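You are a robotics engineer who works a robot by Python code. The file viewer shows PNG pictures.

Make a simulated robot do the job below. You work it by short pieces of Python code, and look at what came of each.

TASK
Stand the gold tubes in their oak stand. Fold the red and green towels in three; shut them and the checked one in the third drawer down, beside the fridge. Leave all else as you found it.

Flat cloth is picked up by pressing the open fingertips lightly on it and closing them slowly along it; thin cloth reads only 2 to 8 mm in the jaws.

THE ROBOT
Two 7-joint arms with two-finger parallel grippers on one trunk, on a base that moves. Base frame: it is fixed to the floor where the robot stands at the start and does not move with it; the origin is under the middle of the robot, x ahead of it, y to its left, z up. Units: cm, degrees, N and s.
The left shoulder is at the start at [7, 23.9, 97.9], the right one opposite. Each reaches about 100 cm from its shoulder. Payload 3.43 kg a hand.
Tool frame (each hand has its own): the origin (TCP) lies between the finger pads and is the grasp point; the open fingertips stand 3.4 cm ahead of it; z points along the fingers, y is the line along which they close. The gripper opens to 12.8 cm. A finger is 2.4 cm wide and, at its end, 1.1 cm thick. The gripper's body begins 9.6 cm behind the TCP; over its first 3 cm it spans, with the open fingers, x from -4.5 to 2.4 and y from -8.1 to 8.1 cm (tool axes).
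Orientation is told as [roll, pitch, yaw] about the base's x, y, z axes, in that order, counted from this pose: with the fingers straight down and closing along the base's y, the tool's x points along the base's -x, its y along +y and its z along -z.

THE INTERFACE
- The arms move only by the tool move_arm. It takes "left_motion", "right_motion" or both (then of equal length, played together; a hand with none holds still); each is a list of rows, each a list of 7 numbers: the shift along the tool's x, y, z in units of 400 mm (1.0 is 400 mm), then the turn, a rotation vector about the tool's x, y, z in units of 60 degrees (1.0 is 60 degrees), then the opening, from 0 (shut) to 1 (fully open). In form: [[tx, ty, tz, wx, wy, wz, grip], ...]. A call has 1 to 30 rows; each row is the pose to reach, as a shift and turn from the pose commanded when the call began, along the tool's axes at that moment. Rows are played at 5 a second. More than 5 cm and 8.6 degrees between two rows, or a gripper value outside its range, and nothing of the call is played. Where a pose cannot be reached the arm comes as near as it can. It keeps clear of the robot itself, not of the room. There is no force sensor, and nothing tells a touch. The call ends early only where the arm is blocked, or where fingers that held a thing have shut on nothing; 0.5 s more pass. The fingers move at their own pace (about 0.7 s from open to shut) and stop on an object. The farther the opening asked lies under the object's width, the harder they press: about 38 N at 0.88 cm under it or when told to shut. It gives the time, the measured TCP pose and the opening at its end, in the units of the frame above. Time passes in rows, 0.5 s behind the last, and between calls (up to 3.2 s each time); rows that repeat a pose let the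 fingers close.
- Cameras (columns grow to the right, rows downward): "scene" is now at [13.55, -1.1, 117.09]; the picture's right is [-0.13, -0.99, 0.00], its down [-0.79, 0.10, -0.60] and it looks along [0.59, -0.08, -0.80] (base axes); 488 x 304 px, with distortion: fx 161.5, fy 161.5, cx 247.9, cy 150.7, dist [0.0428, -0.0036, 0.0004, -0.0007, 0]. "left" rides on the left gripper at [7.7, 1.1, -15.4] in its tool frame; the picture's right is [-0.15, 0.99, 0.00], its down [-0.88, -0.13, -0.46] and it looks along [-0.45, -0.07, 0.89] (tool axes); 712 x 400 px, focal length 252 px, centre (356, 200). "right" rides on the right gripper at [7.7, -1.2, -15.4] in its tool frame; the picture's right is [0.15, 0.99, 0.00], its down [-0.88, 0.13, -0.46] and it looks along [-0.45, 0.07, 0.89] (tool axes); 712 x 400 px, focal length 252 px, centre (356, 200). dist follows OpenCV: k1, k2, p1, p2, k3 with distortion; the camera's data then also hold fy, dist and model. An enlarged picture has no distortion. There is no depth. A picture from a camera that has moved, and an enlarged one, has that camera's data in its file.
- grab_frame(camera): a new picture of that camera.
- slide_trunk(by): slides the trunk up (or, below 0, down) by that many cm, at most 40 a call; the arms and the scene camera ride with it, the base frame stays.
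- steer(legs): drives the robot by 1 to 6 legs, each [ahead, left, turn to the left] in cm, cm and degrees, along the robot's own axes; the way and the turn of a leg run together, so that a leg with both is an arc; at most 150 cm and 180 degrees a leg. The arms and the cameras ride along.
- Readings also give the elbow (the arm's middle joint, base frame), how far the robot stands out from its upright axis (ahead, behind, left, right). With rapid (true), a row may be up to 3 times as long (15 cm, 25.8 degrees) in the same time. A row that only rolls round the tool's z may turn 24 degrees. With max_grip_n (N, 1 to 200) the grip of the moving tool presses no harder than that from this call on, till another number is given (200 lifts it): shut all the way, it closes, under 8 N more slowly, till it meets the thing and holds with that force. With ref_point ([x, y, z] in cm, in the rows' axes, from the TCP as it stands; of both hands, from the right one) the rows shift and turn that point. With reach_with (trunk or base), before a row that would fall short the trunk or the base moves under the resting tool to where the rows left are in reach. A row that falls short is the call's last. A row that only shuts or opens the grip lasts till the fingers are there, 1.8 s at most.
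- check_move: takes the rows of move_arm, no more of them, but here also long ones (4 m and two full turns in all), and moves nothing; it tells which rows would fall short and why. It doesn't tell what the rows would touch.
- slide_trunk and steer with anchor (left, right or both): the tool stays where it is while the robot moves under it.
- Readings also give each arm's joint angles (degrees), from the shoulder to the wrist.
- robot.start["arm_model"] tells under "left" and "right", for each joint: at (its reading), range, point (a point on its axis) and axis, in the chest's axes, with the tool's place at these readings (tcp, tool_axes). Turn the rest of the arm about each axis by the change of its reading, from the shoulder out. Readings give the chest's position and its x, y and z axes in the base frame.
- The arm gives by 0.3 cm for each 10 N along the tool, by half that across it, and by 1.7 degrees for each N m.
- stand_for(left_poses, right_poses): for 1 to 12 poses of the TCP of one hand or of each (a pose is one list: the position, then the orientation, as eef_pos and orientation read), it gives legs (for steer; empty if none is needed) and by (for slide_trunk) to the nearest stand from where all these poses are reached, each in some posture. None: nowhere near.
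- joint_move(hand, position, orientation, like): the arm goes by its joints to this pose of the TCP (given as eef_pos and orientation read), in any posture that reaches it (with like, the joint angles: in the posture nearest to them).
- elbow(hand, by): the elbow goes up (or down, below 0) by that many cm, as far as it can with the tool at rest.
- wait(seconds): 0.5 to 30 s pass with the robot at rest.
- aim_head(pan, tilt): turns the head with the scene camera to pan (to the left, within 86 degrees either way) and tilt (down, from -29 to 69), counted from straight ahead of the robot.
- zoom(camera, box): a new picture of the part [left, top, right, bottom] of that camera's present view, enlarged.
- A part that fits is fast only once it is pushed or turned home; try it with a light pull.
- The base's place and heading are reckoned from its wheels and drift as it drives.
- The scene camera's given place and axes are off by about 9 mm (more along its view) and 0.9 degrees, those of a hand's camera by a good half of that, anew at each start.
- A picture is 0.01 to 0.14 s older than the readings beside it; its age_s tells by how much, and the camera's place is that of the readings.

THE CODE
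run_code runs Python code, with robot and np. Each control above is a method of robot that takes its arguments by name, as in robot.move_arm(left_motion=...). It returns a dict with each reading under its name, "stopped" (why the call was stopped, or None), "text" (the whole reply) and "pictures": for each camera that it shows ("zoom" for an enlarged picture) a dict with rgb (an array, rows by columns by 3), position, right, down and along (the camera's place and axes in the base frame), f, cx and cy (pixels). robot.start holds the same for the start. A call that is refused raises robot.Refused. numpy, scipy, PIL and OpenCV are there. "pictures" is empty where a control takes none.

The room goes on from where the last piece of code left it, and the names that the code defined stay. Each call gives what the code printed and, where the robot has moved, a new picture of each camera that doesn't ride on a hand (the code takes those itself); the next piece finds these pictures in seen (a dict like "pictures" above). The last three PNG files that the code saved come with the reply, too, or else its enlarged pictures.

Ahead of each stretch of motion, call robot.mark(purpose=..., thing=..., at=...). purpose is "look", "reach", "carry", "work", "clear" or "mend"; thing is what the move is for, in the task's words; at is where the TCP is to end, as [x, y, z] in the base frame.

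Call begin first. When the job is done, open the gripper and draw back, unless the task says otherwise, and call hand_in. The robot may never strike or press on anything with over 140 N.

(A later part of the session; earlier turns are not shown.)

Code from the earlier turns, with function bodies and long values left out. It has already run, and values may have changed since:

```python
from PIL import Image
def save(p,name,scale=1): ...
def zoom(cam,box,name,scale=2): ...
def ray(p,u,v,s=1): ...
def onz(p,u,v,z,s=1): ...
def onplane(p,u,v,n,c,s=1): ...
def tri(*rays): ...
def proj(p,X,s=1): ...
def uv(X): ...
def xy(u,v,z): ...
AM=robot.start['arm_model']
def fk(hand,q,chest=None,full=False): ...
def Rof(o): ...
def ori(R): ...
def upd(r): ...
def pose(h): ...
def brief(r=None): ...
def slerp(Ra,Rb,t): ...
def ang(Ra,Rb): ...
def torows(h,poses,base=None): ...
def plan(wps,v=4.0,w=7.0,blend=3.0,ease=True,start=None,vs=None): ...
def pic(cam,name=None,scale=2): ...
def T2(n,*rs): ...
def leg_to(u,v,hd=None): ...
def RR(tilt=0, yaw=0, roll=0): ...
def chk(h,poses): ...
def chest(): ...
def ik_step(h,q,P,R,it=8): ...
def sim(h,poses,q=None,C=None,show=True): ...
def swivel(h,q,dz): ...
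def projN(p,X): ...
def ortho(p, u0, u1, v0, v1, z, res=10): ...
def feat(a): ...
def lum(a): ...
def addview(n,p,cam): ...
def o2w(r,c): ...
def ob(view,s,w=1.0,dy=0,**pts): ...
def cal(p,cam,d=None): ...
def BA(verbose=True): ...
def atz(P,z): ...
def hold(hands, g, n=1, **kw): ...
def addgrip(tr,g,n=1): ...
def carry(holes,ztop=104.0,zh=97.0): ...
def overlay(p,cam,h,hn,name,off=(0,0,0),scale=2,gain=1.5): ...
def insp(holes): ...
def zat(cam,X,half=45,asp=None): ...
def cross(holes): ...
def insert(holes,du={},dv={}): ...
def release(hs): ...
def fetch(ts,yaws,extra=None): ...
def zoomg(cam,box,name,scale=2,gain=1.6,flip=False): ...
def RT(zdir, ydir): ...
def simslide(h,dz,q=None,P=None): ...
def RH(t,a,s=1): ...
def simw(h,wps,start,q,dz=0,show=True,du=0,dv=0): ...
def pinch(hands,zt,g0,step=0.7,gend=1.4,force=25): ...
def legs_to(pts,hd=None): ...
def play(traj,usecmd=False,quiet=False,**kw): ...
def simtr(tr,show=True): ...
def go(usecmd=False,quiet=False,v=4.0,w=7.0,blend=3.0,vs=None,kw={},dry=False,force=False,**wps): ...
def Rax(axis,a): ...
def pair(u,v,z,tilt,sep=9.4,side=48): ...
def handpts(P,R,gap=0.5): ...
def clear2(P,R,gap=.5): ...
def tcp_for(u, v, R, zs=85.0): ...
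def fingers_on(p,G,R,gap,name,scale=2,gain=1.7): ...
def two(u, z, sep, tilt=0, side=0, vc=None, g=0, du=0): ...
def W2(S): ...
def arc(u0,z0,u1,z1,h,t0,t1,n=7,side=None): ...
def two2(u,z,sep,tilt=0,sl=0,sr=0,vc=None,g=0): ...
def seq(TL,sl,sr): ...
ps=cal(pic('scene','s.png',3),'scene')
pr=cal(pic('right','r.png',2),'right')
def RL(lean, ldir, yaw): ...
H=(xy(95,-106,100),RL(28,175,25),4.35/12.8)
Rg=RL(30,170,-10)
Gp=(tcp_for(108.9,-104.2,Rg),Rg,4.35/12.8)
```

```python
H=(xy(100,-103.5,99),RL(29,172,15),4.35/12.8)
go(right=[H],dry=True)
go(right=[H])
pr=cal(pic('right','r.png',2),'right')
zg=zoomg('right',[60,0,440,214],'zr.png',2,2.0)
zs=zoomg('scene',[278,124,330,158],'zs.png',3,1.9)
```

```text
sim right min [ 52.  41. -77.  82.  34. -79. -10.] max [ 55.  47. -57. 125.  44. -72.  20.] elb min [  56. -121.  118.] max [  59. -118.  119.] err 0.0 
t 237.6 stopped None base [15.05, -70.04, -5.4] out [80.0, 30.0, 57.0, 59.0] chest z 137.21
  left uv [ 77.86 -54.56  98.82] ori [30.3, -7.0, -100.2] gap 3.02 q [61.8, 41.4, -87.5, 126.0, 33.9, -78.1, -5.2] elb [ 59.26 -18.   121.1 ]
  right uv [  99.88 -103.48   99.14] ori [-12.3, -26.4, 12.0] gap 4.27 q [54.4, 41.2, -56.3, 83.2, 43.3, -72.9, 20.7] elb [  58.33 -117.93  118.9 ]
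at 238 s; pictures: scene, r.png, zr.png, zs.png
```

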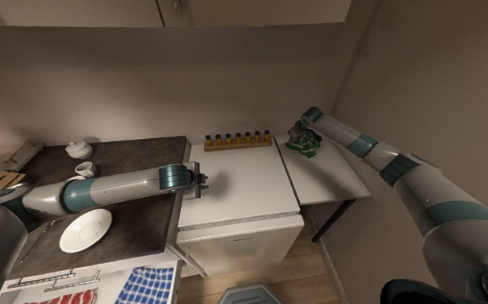

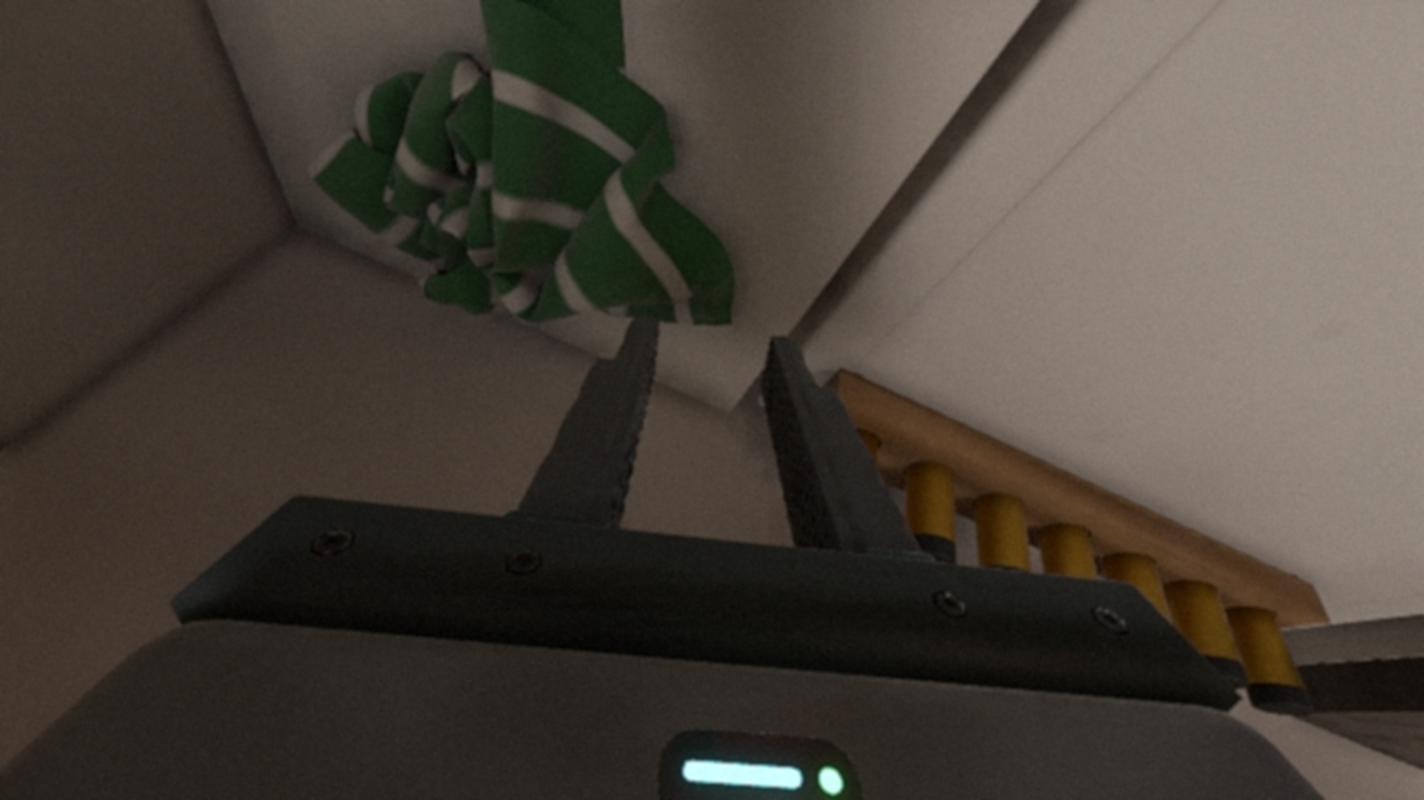

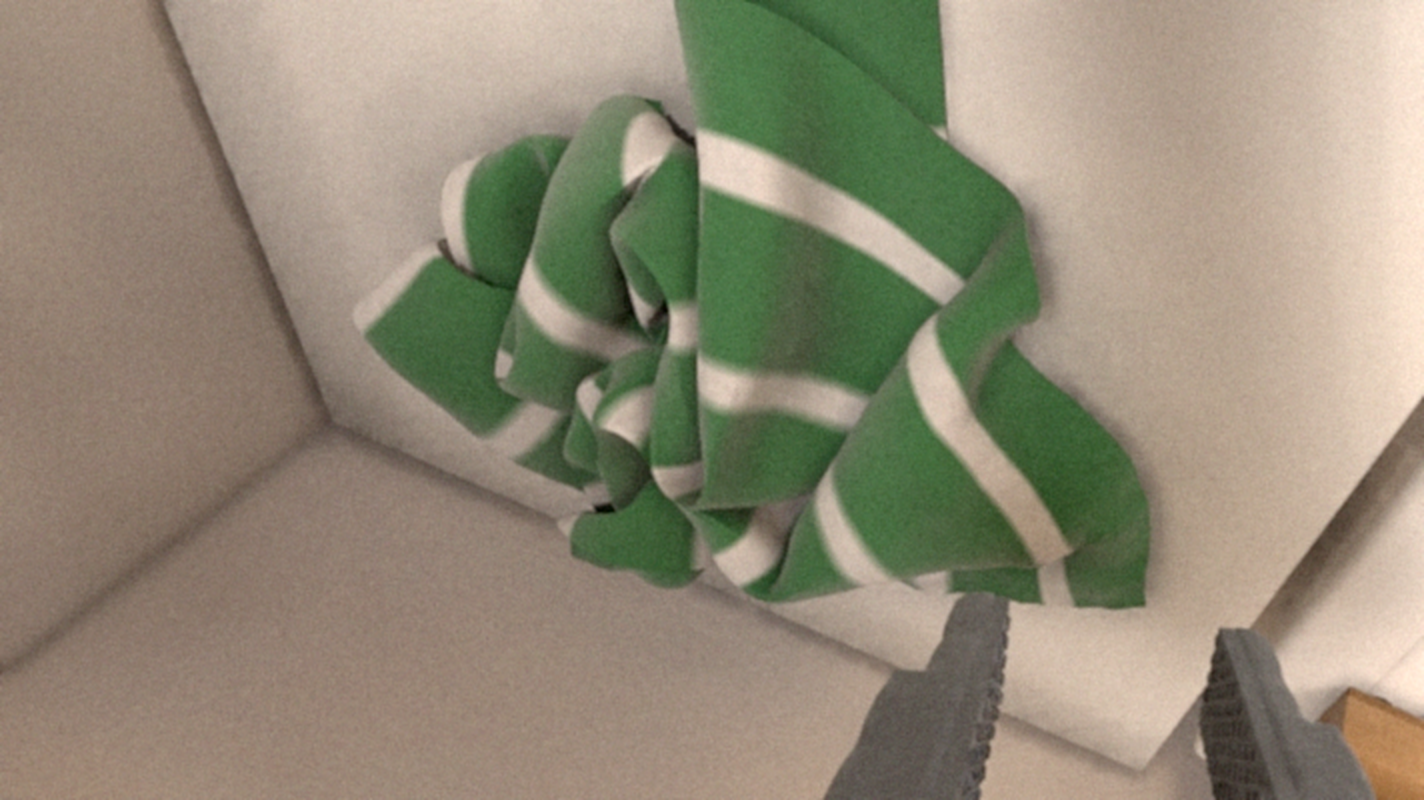

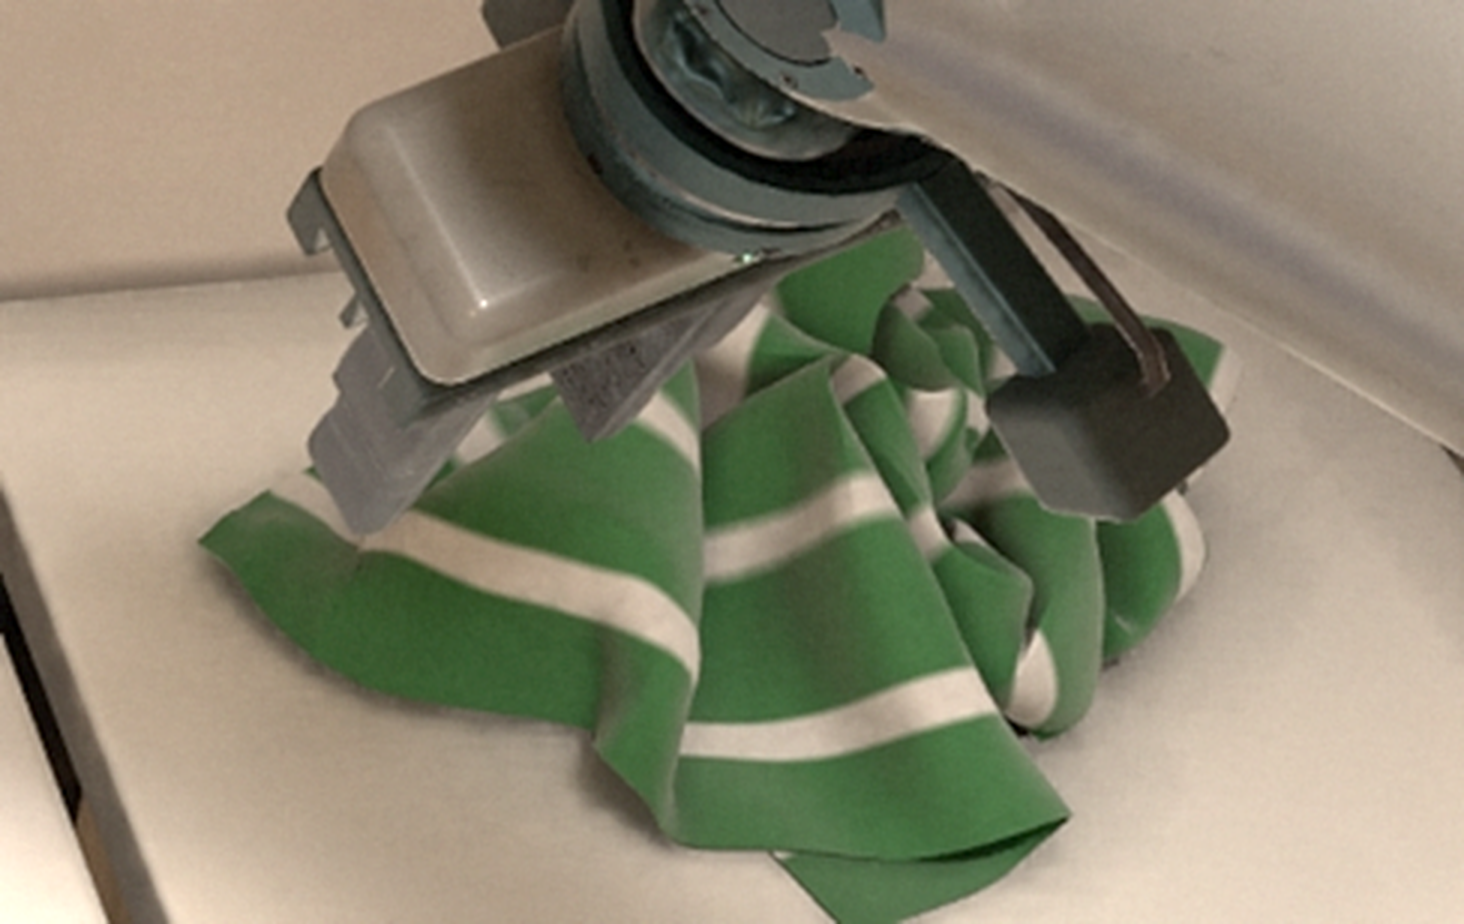

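```python
zs2=zoomg('scene',[278,128,330,162],'zs.png',3,1.9)
P=[T2('gA',ray(zg,1145,604,2),ray(zs,198,541,3)),
T2('st1@E2',ray(zg,1075,605,2),ray(zs,268,490,3)),
T2('p3',ray(zg,1010,340,2),ray(zs,595,730,3)),
T2('p4',ray(zg,1040,312,2),ray(zs,597,745,3)),
T2('p5',ray(zg,1020,203,2),ray(zs,672,843,3)),
T2('p6',ray(zg,945,138,2),ray(zs,775,853,3))]
for x,y in[(1145,604),(1148,500),(1125,450),(1075,405),(1010,340)]: print(uv(onz(zg,x,y,85.6,2)).round(1))
print('table z: back left corner',uv(onz(zg,1143,768,85,2)))
```

```text
gA uv [ 109.91 -102.11   85.67] [0.03, 0.03]
st1@E2 uv [ 111.44 -104.32   85.67] [0.03, 0.03]
p3 uv [ 102.53 -109.26   85.73] [0.07, 0.07]
p4 uv [ 100.7  -108.47   87.  ] [0.1, 0.1]
p5 uv [  99.25 -110.05   85.19] [0.01, 0.01]
p6 uv [  98.65 -112.24   85.17] [0.01, 0.01]
[ 109.9 -102.1   85.6]
[ 105.7 -103.7   85.6]
[ 104.4 -105.    85.6]
[ 103.7 -106.9   85.6]
[ 102.7 -109.3   85.6]
table z: back left corner [119.84 -98.37  85.  ]
at 238 s; pictures: zs.png
```

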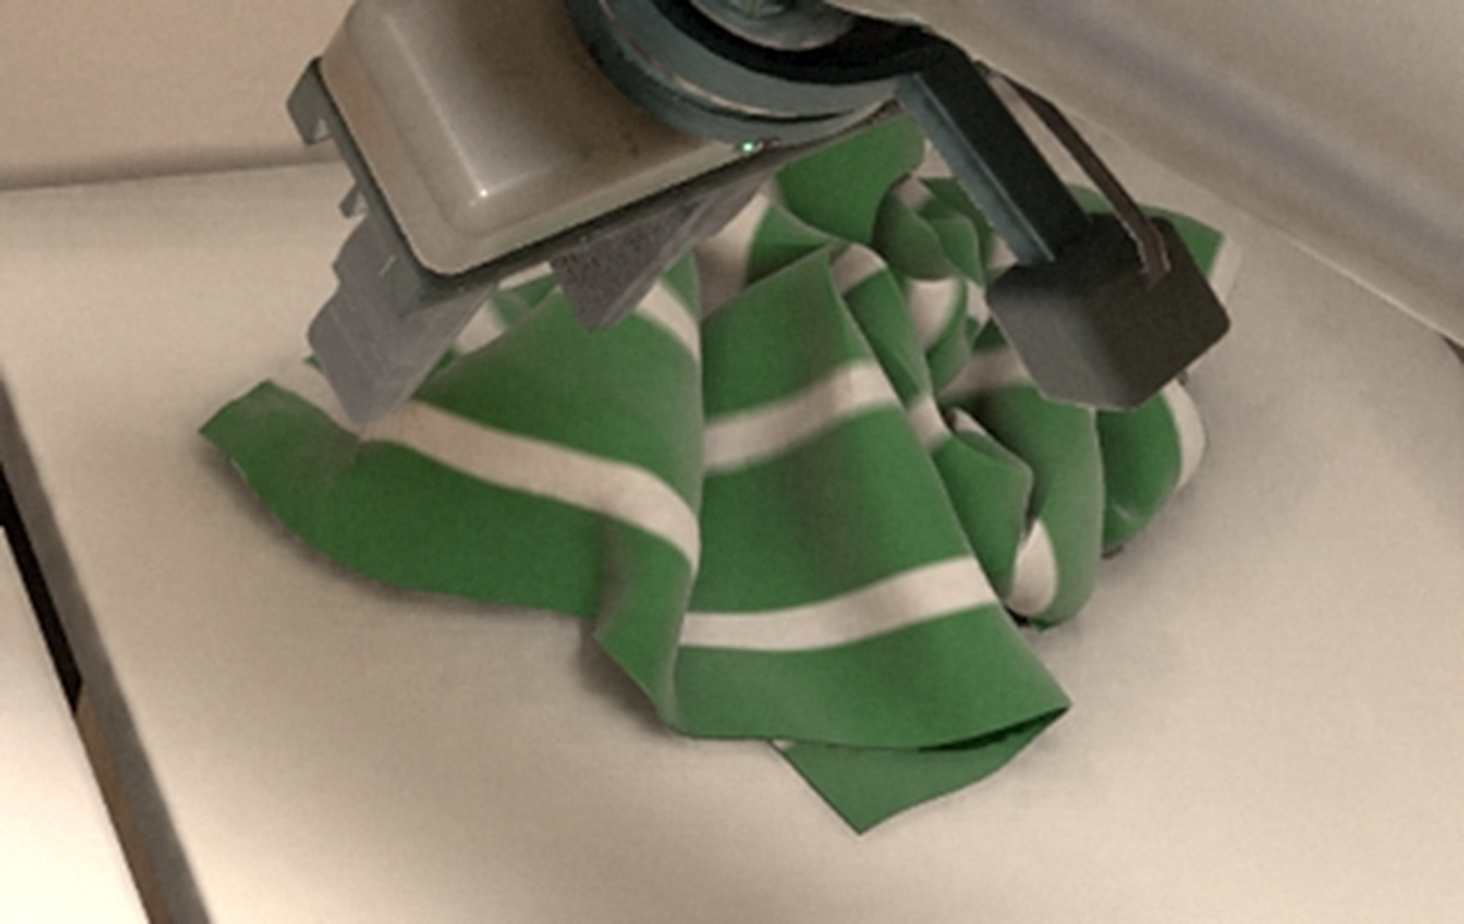

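```python
Rg=RL(28,163,-17); g0=4.6
G=tcp_for(109.9,-103.8,Rg,85.05)-[0,0,.1]
print(uv(G),uv(G-Rg[:,2]*23.6), uv(Rg[:,1]))
tr=go(right=[(G-Rg[:,2]*3+[0,0,1],Rg,g0/12.8),(G,Rg,g0/12.8)],vs=[3,1.3],blend=1.5,usecmd=True,dry=True)
fingers_on(pr,G,Rg,g0,'f.png')
```

```text
[ 108.37 -103.33   88.62] [  97.78 -100.09  109.45] [0.29 0.96 0.  ]
sim right min [ 54.  21. -56.  41.  36. -72.  23.] max [ 57.  39. -52.  79.  42. -58.  39.] elb min [  59. -117.  116.] max [  65. -105.  118.] err 0.0
at 238 s; pictures: f.png
```

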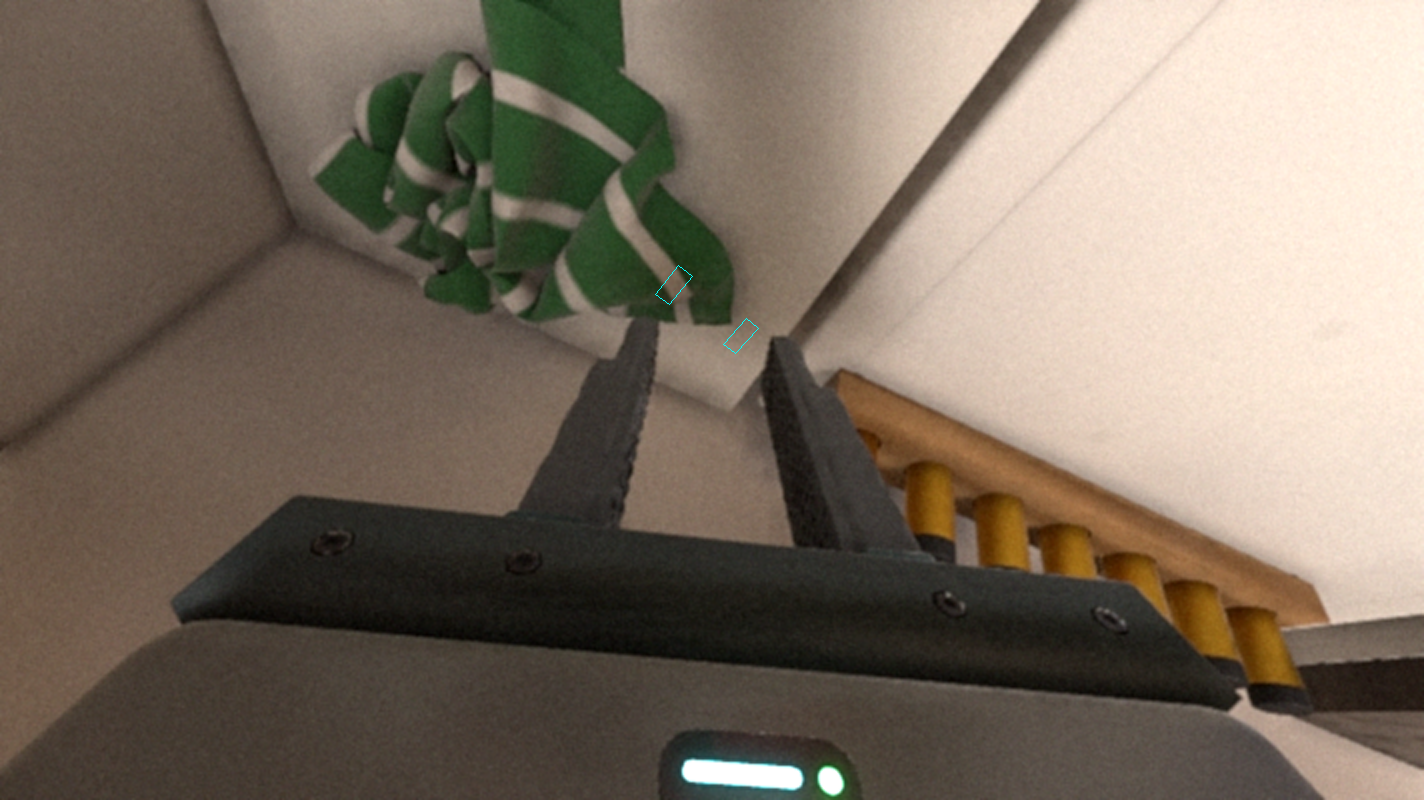

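```python
g0=4.3; G=tcp_for(109.85,-103.65,Rg,85.05)-[0,0,.1]
go(right=[(G-Rg[:,2]*2+[0,0,2],Rg,g0/12.8),(G,Rg,g0/12.8)],vs=[3,1.2],blend=1.2,usecmd=True)
pinch({'right':(G,Rg,-1)},G[2],g0)
zg=zoomg('right',[230,70,480,210],'zr.png',2,2.2)
```

```text
t 240.0 stopped None base [15.04, -70.04, -5.4] out [89.0, 30.0, 57.0, 46.0] chest z 137.21
  left uv [ 77.85 -54.53  98.82] ori [30.3, -7.0, -100.2] gap 3.02 q [61.8, 41.4, -87.5, 126.1, 33.9, -78.2, -5.1] elb [ 59.26 -18.   121.1 ]
  right uv [ 108.23 -103.13   88.76] ori [0.0, -27.9, -23.1] gap 4.27 q [56.0, 22.0, -51.1, 44.1, 35.1, -59.3, 36.7] elb [  64.38 -105.44  116.2 ]
t 242.3 stopped None base [15.05, -70.04, -5.4] out [88.0, 30.0, 57.0, 47.0] chest z 137.2
  left uv [ 77.86 -54.54  98.81] ori [30.3, -7.0, -100.3] gap 3.02 q [61.8, 41.4, -87.5, 126.1, 33.9, -78.2, -5.2] elb [ 59.26 -18.   121.1 ]
  right uv [ 107.66 -104.89   88.77] ori [-0.1, -27.9, -22.9] gap 0.24 q [55.2, 23.9, -50.5, 45.7, 35.7, -59.5, 35.7] elb [  63.71 -106.72  116.  ]
at 242 s; pictures: scene, zr.png
```

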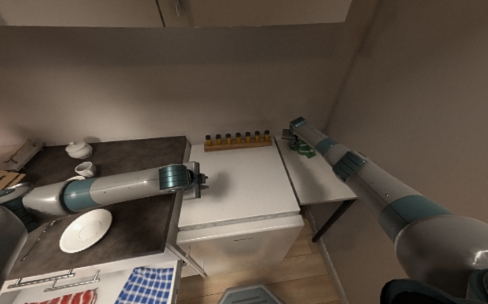

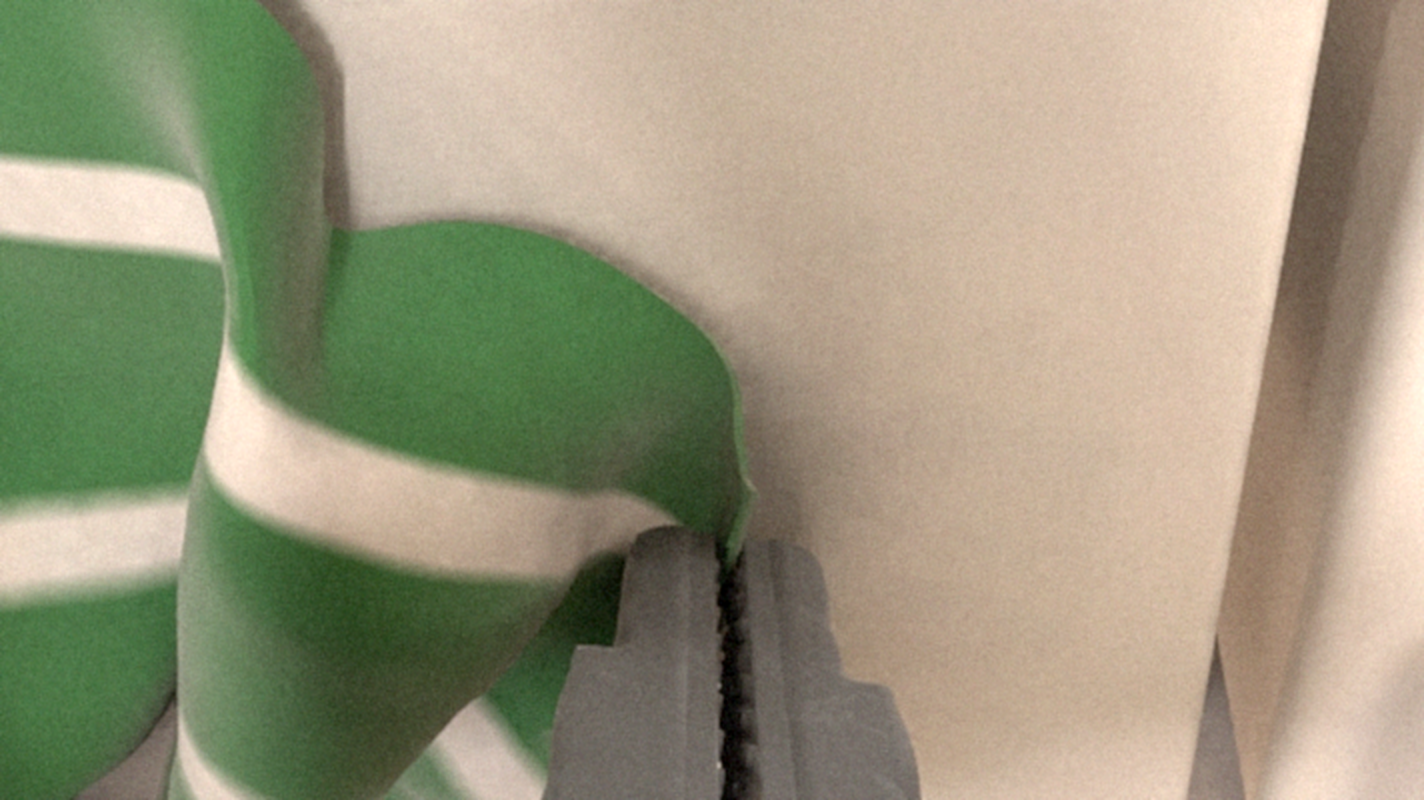

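```python
Re=RL(12,230,40)
E=tcp_for(88.5,-73,Re)+[0,0,1.2]
robot.mark(purpose='work',thing='draw the green towel onto the fridge top, short edge straight',at=[float(x) for x in E])
W=[(xy(104,-102,91),RL(26,168,-10),0),(xy(95,-88,91.3),RL(18,200,18),0),(E,Re,0)]
go(right=W,usecmd=True,v=3,dry=True)
go(right=W,usecmd=True,v=3)
pr=cal(pic('right','r.png',2),'right'); ps=cal(pic('scene','s.png',3),'scene')
zs=zoomg('scene',[225,120,335,190],'zs.png',3,1.7)
```

```text
sim right min [ 50.  19. -64.  49.  36. -83.  14.] max [ 54.  30. -51.  83.  51. -61.  35.] elb min [  60. -111.  112.] max [  63. -103.  116.] err 0.0 
t 246.0 stopped None base [15.05, -70.04, -5.4] out [70.0, 30.0, 57.0, 44.0] chest z 137.1
  left uv [ 77.85 -54.47  98.81] ori [30.3, -7.0, -100.3] gap 3.02 q [61.9, 41.4, -87.5, 126.1, 34.0, -78.2, -5.2] elb [ 59.26 -18.   121.1 ]
  right uv [ 87.95 -73.46  89.98] ori [2.1, -11.9, 34.0] gap 0.24 q [51.3, 19.6, -64.2, 83.9, 51.7, -82.8, 14.6] elb [  62.65 -103.31  112.4 ]
at 246 s; pictures: scene, r.png, s.png, zs.png
```

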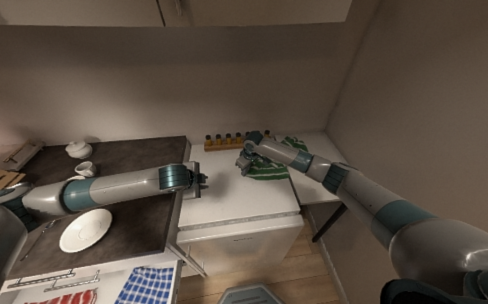

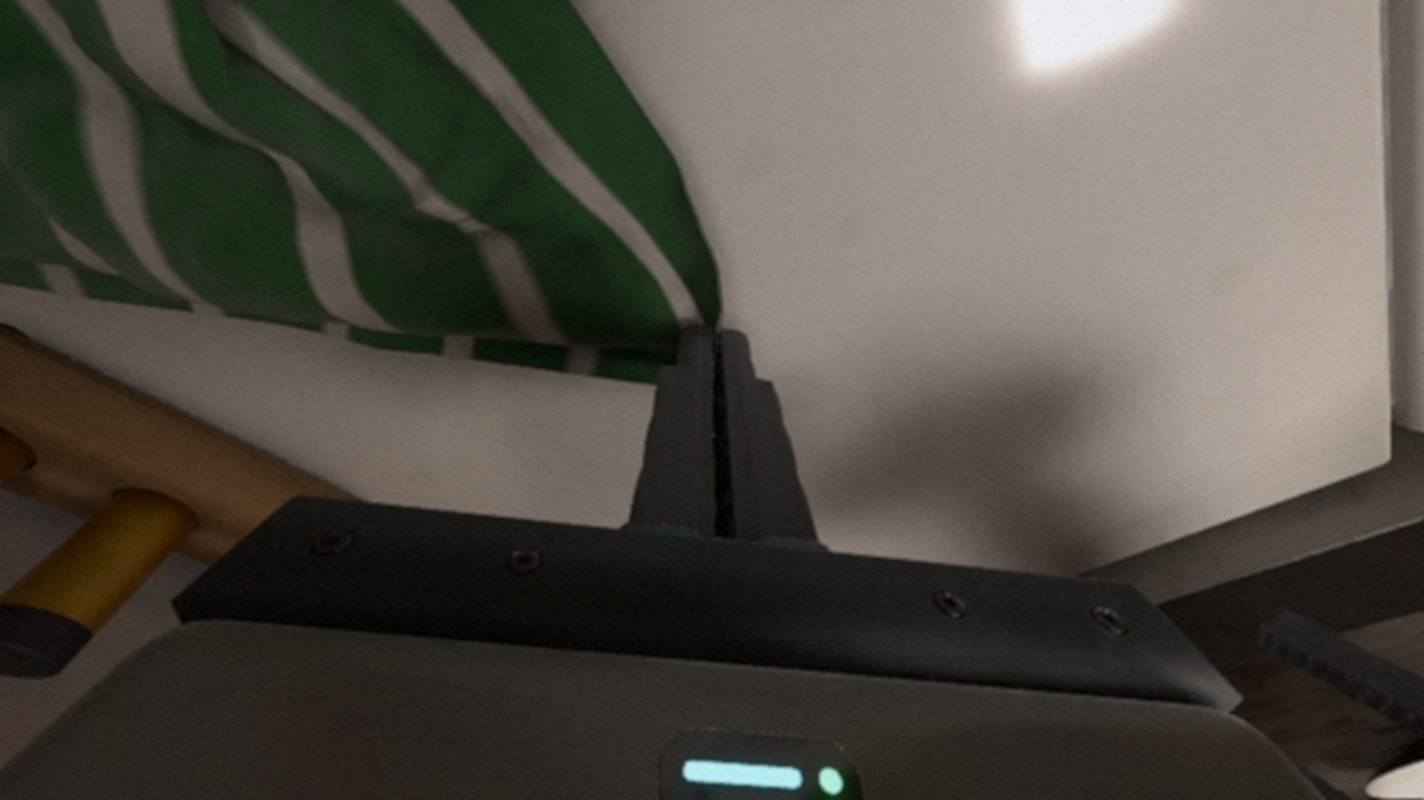

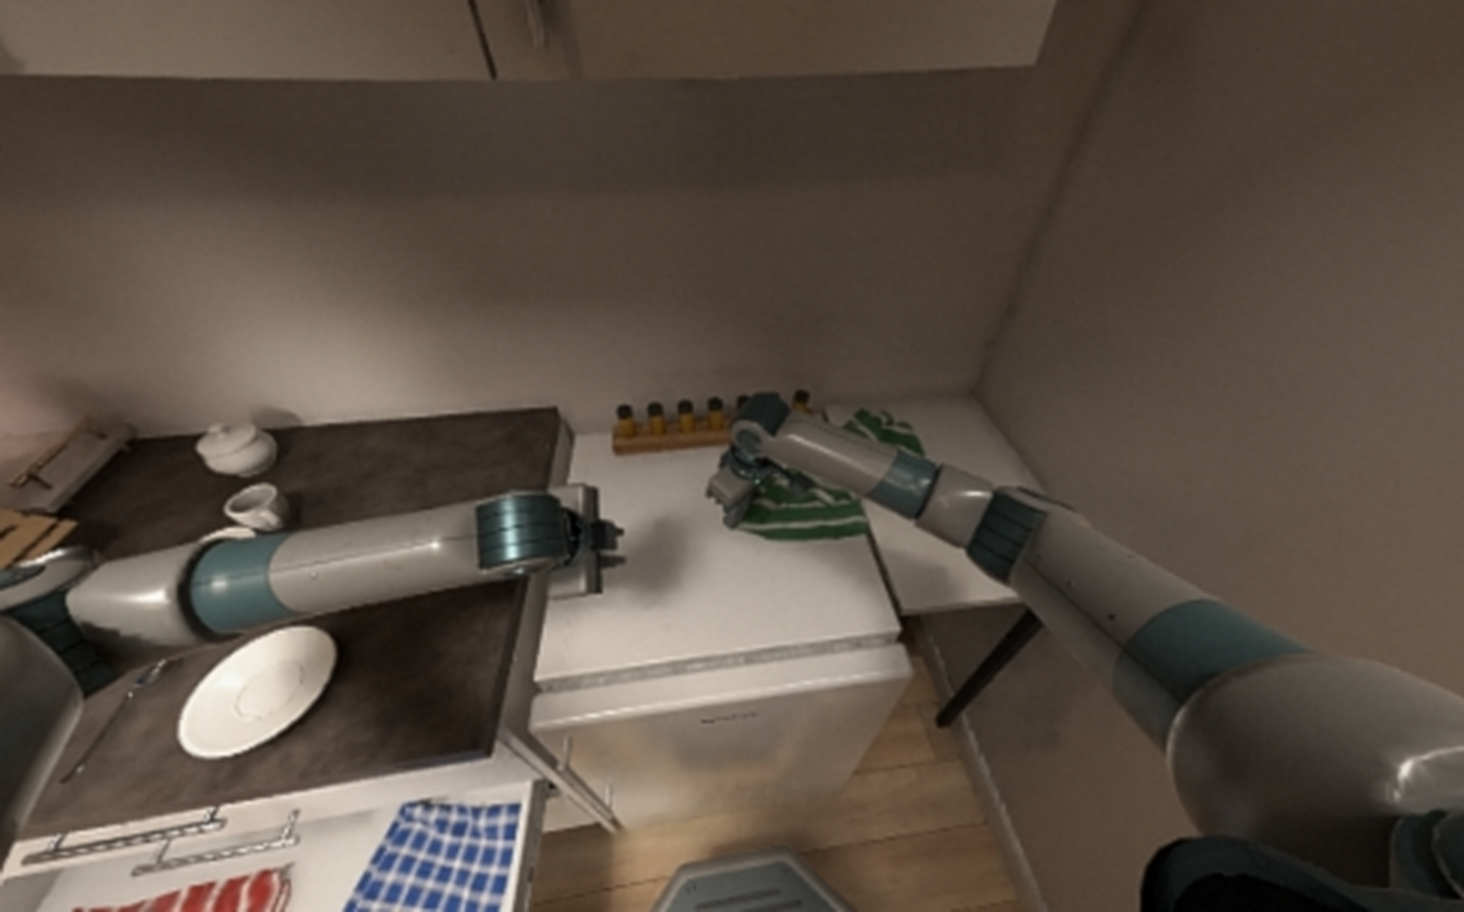

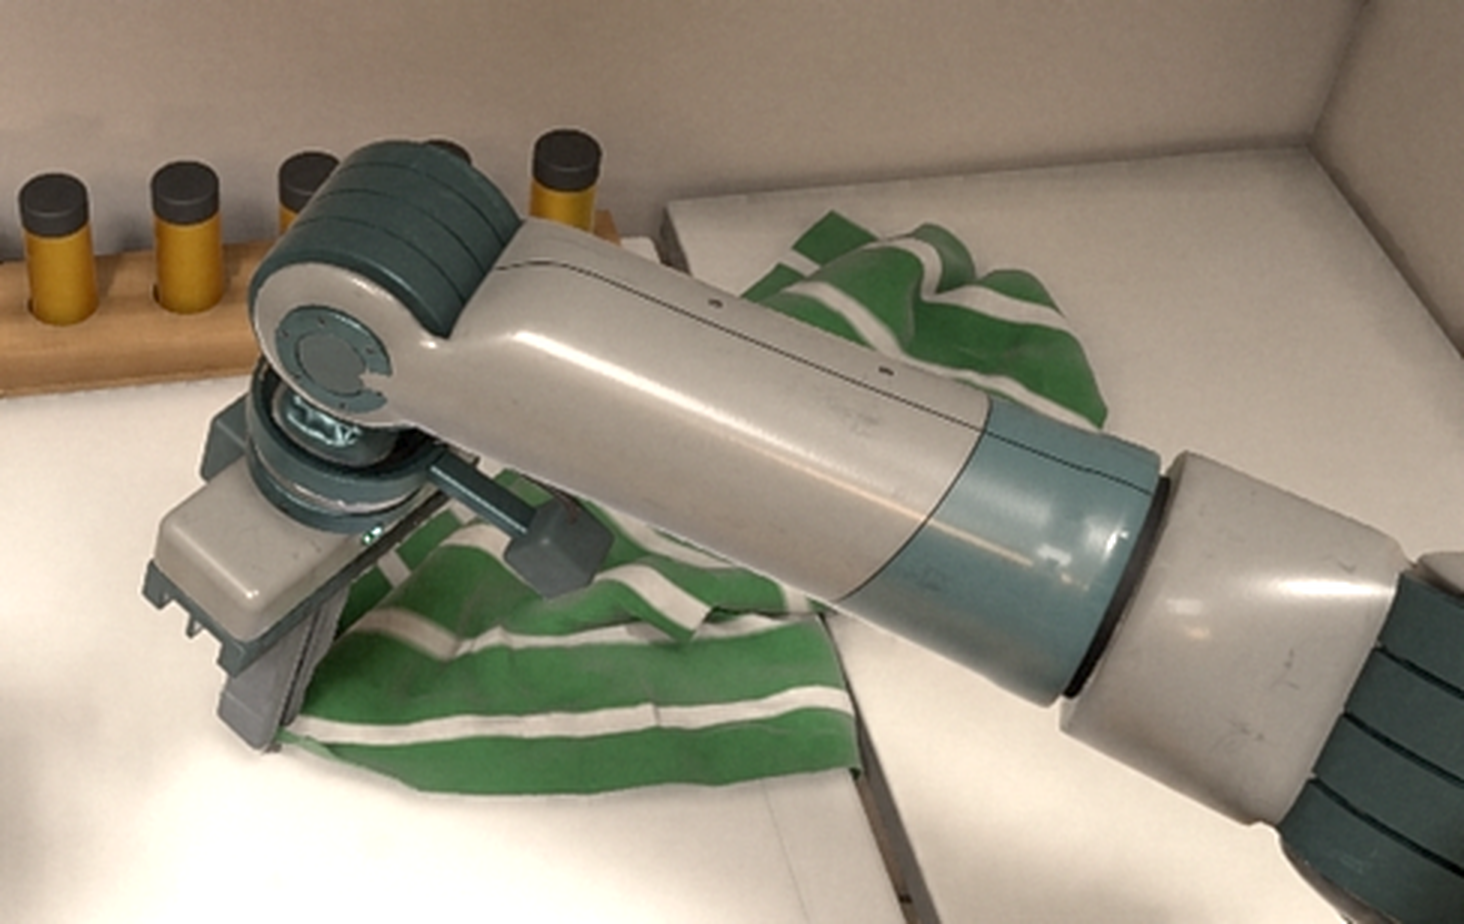

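```python
zs2=zoomg('scene',[275,158,305,186],'zs.png',3,1.7)
pl=cal(pic('left','l.png',2),'left')
for pt in[(860,775),(820,615),(415,792),(835,210)]: print(uv(onz(zs,*pt,85.4,3)).round(1))
```

```text
[ 83.2 -97.1  85.4]
[ 91.5 -97.9  85.4]
[ 84.8 -79.   85.4]
[ 117.7 -106.8   85.4]
at 246 s; pictures: zs.png, l.png
```

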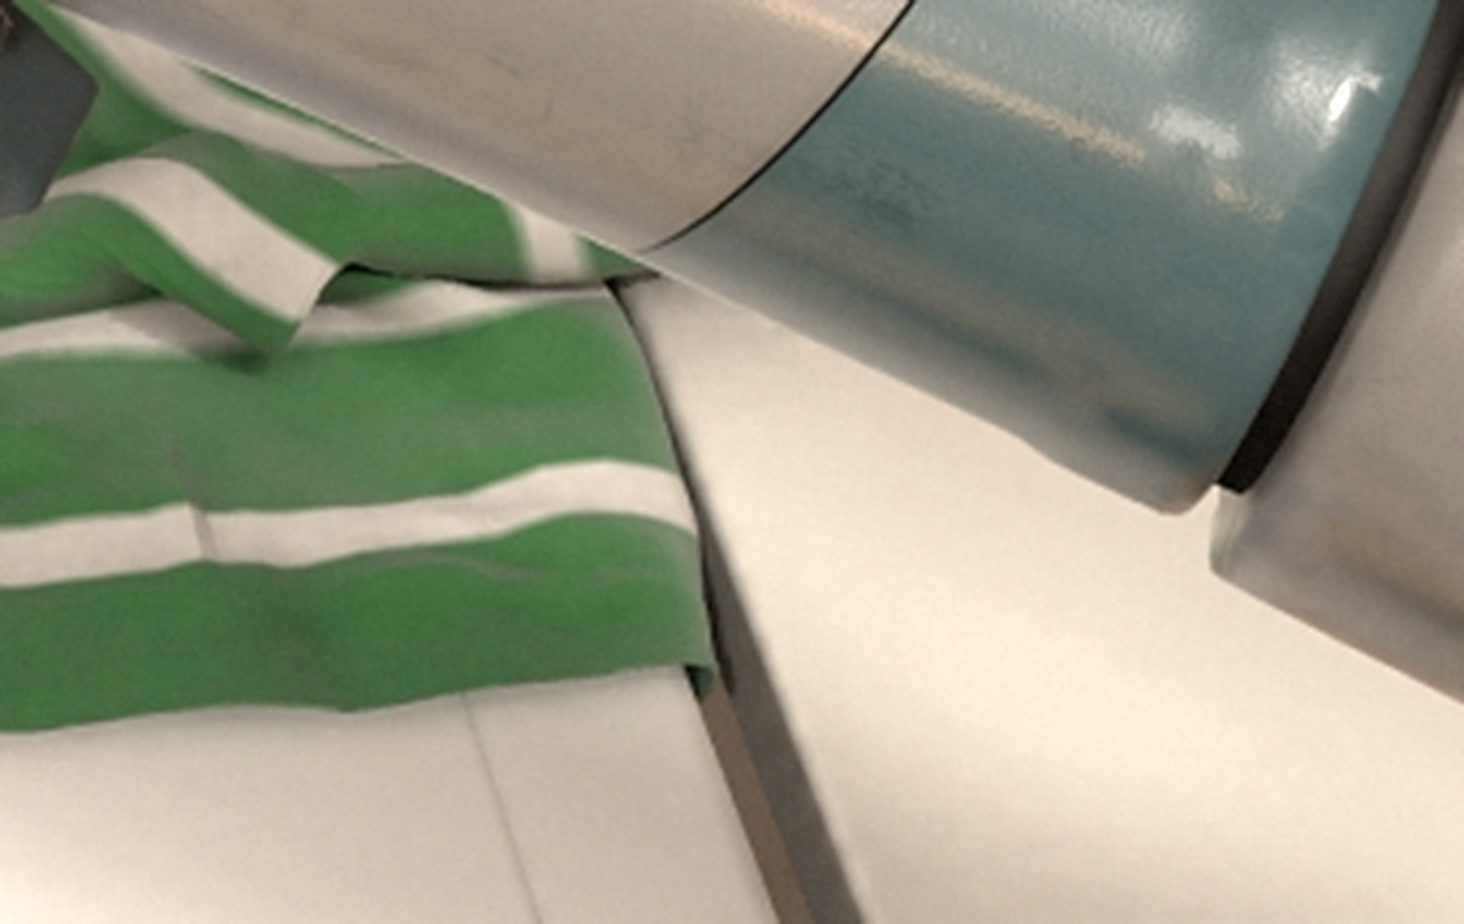

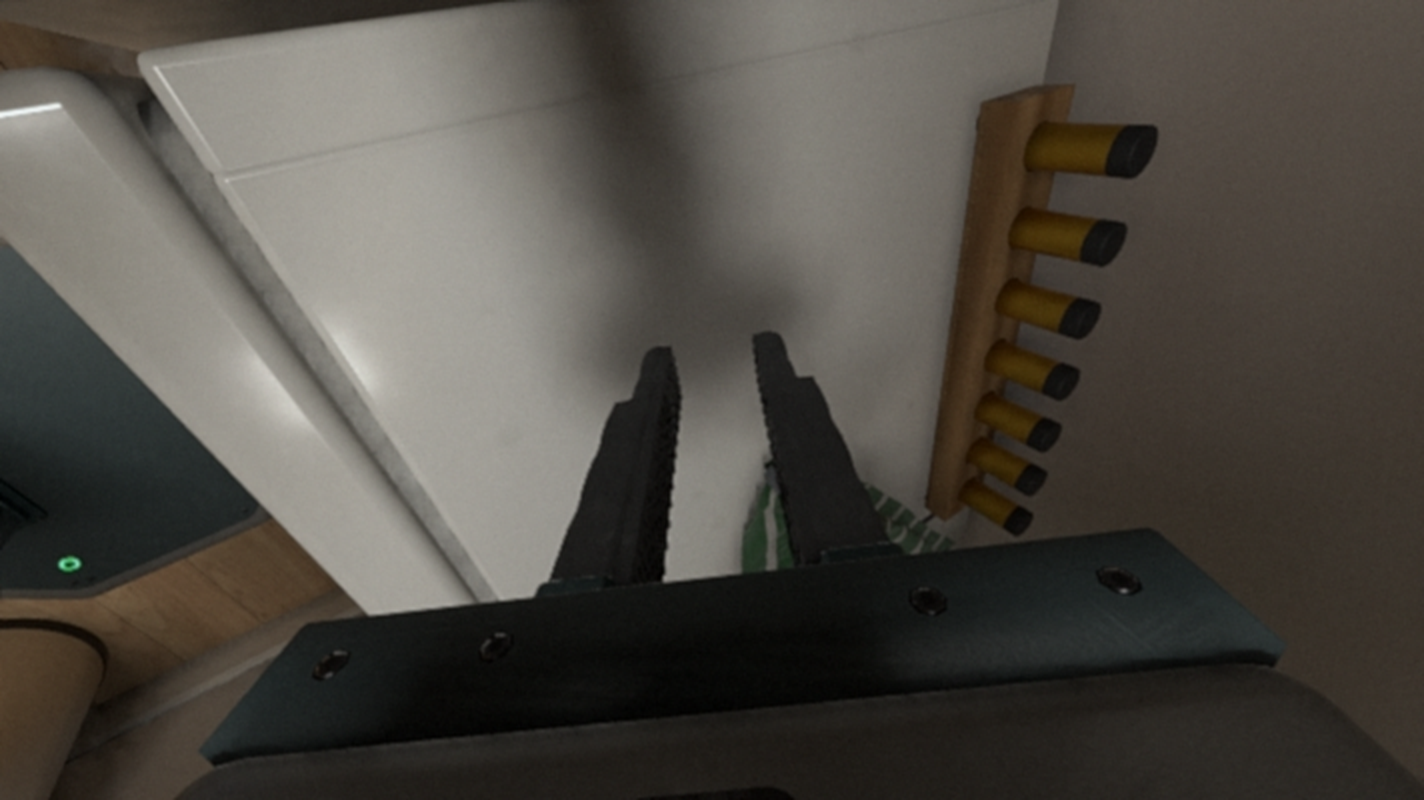

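```python
Re=RL(12,230,43)
E=tcp_for(81,-62,Re)+[0,0,.9]
robot.mark(purpose='work',thing='draw the green towel onto the fridge top, short edge straight',at=[float(x) for x in E])
Lp=two2(79,99,0,14,8,8,-42,g=5/12.8)[0]
go(right=[(E,Re,0)],left=[Lp],usecmd=False,v=2.5,dry=True)
go(right=[(E,Re,0)],left=[Lp],v=2.5)
pr=cal(pic('right','r.png',2),'right'); ps=cal(pic('scene','s.png',3),'scene')
zs=zoomg('scene',[205,125,325,200],'zs.png',3,1.7)
```

```text
sim right min [ 49.  11. -69.  84.  45. -87.  15.] max [ 51.  19. -65.  89.  51. -83.  25.] elb min [  63. -103.  110.] max [ 63. -97. 112.] err 0.0 
sim left min [ 63.  43. -87. 119.  37. -77. -27.] max [ 70.  56. -85. 125.  66. -72.  -7.] elb min [ 54. -17. 122.] max [ 59. -10. 128.] err 0.0 
t 248.7 stopped None base [15.05, -70.04, -5.4] out [63.0, 30.0, 65.0, 36.0] chest z 137.15
  left uv [ 78.12 -41.57 102.29] ori [14.3, -7.9, -97.8] gap 4.85 q [69.2, 56.4, -83.3, 119.7, 65.5, -72.7, -26.6] elb [ 53.72 -10.03 128.2 ]
  right uv [ 80.57 -62.6   89.54] ori [1.4, -11.9, 36.5] gap 0.24 q [49.0, 10.9, -69.5, 89.9, 45.1, -87.0, 25.9] elb [ 62.39 -96.9  110.  ]
at 249 s; pictures: scene, r.png, s.png, zs.png
```

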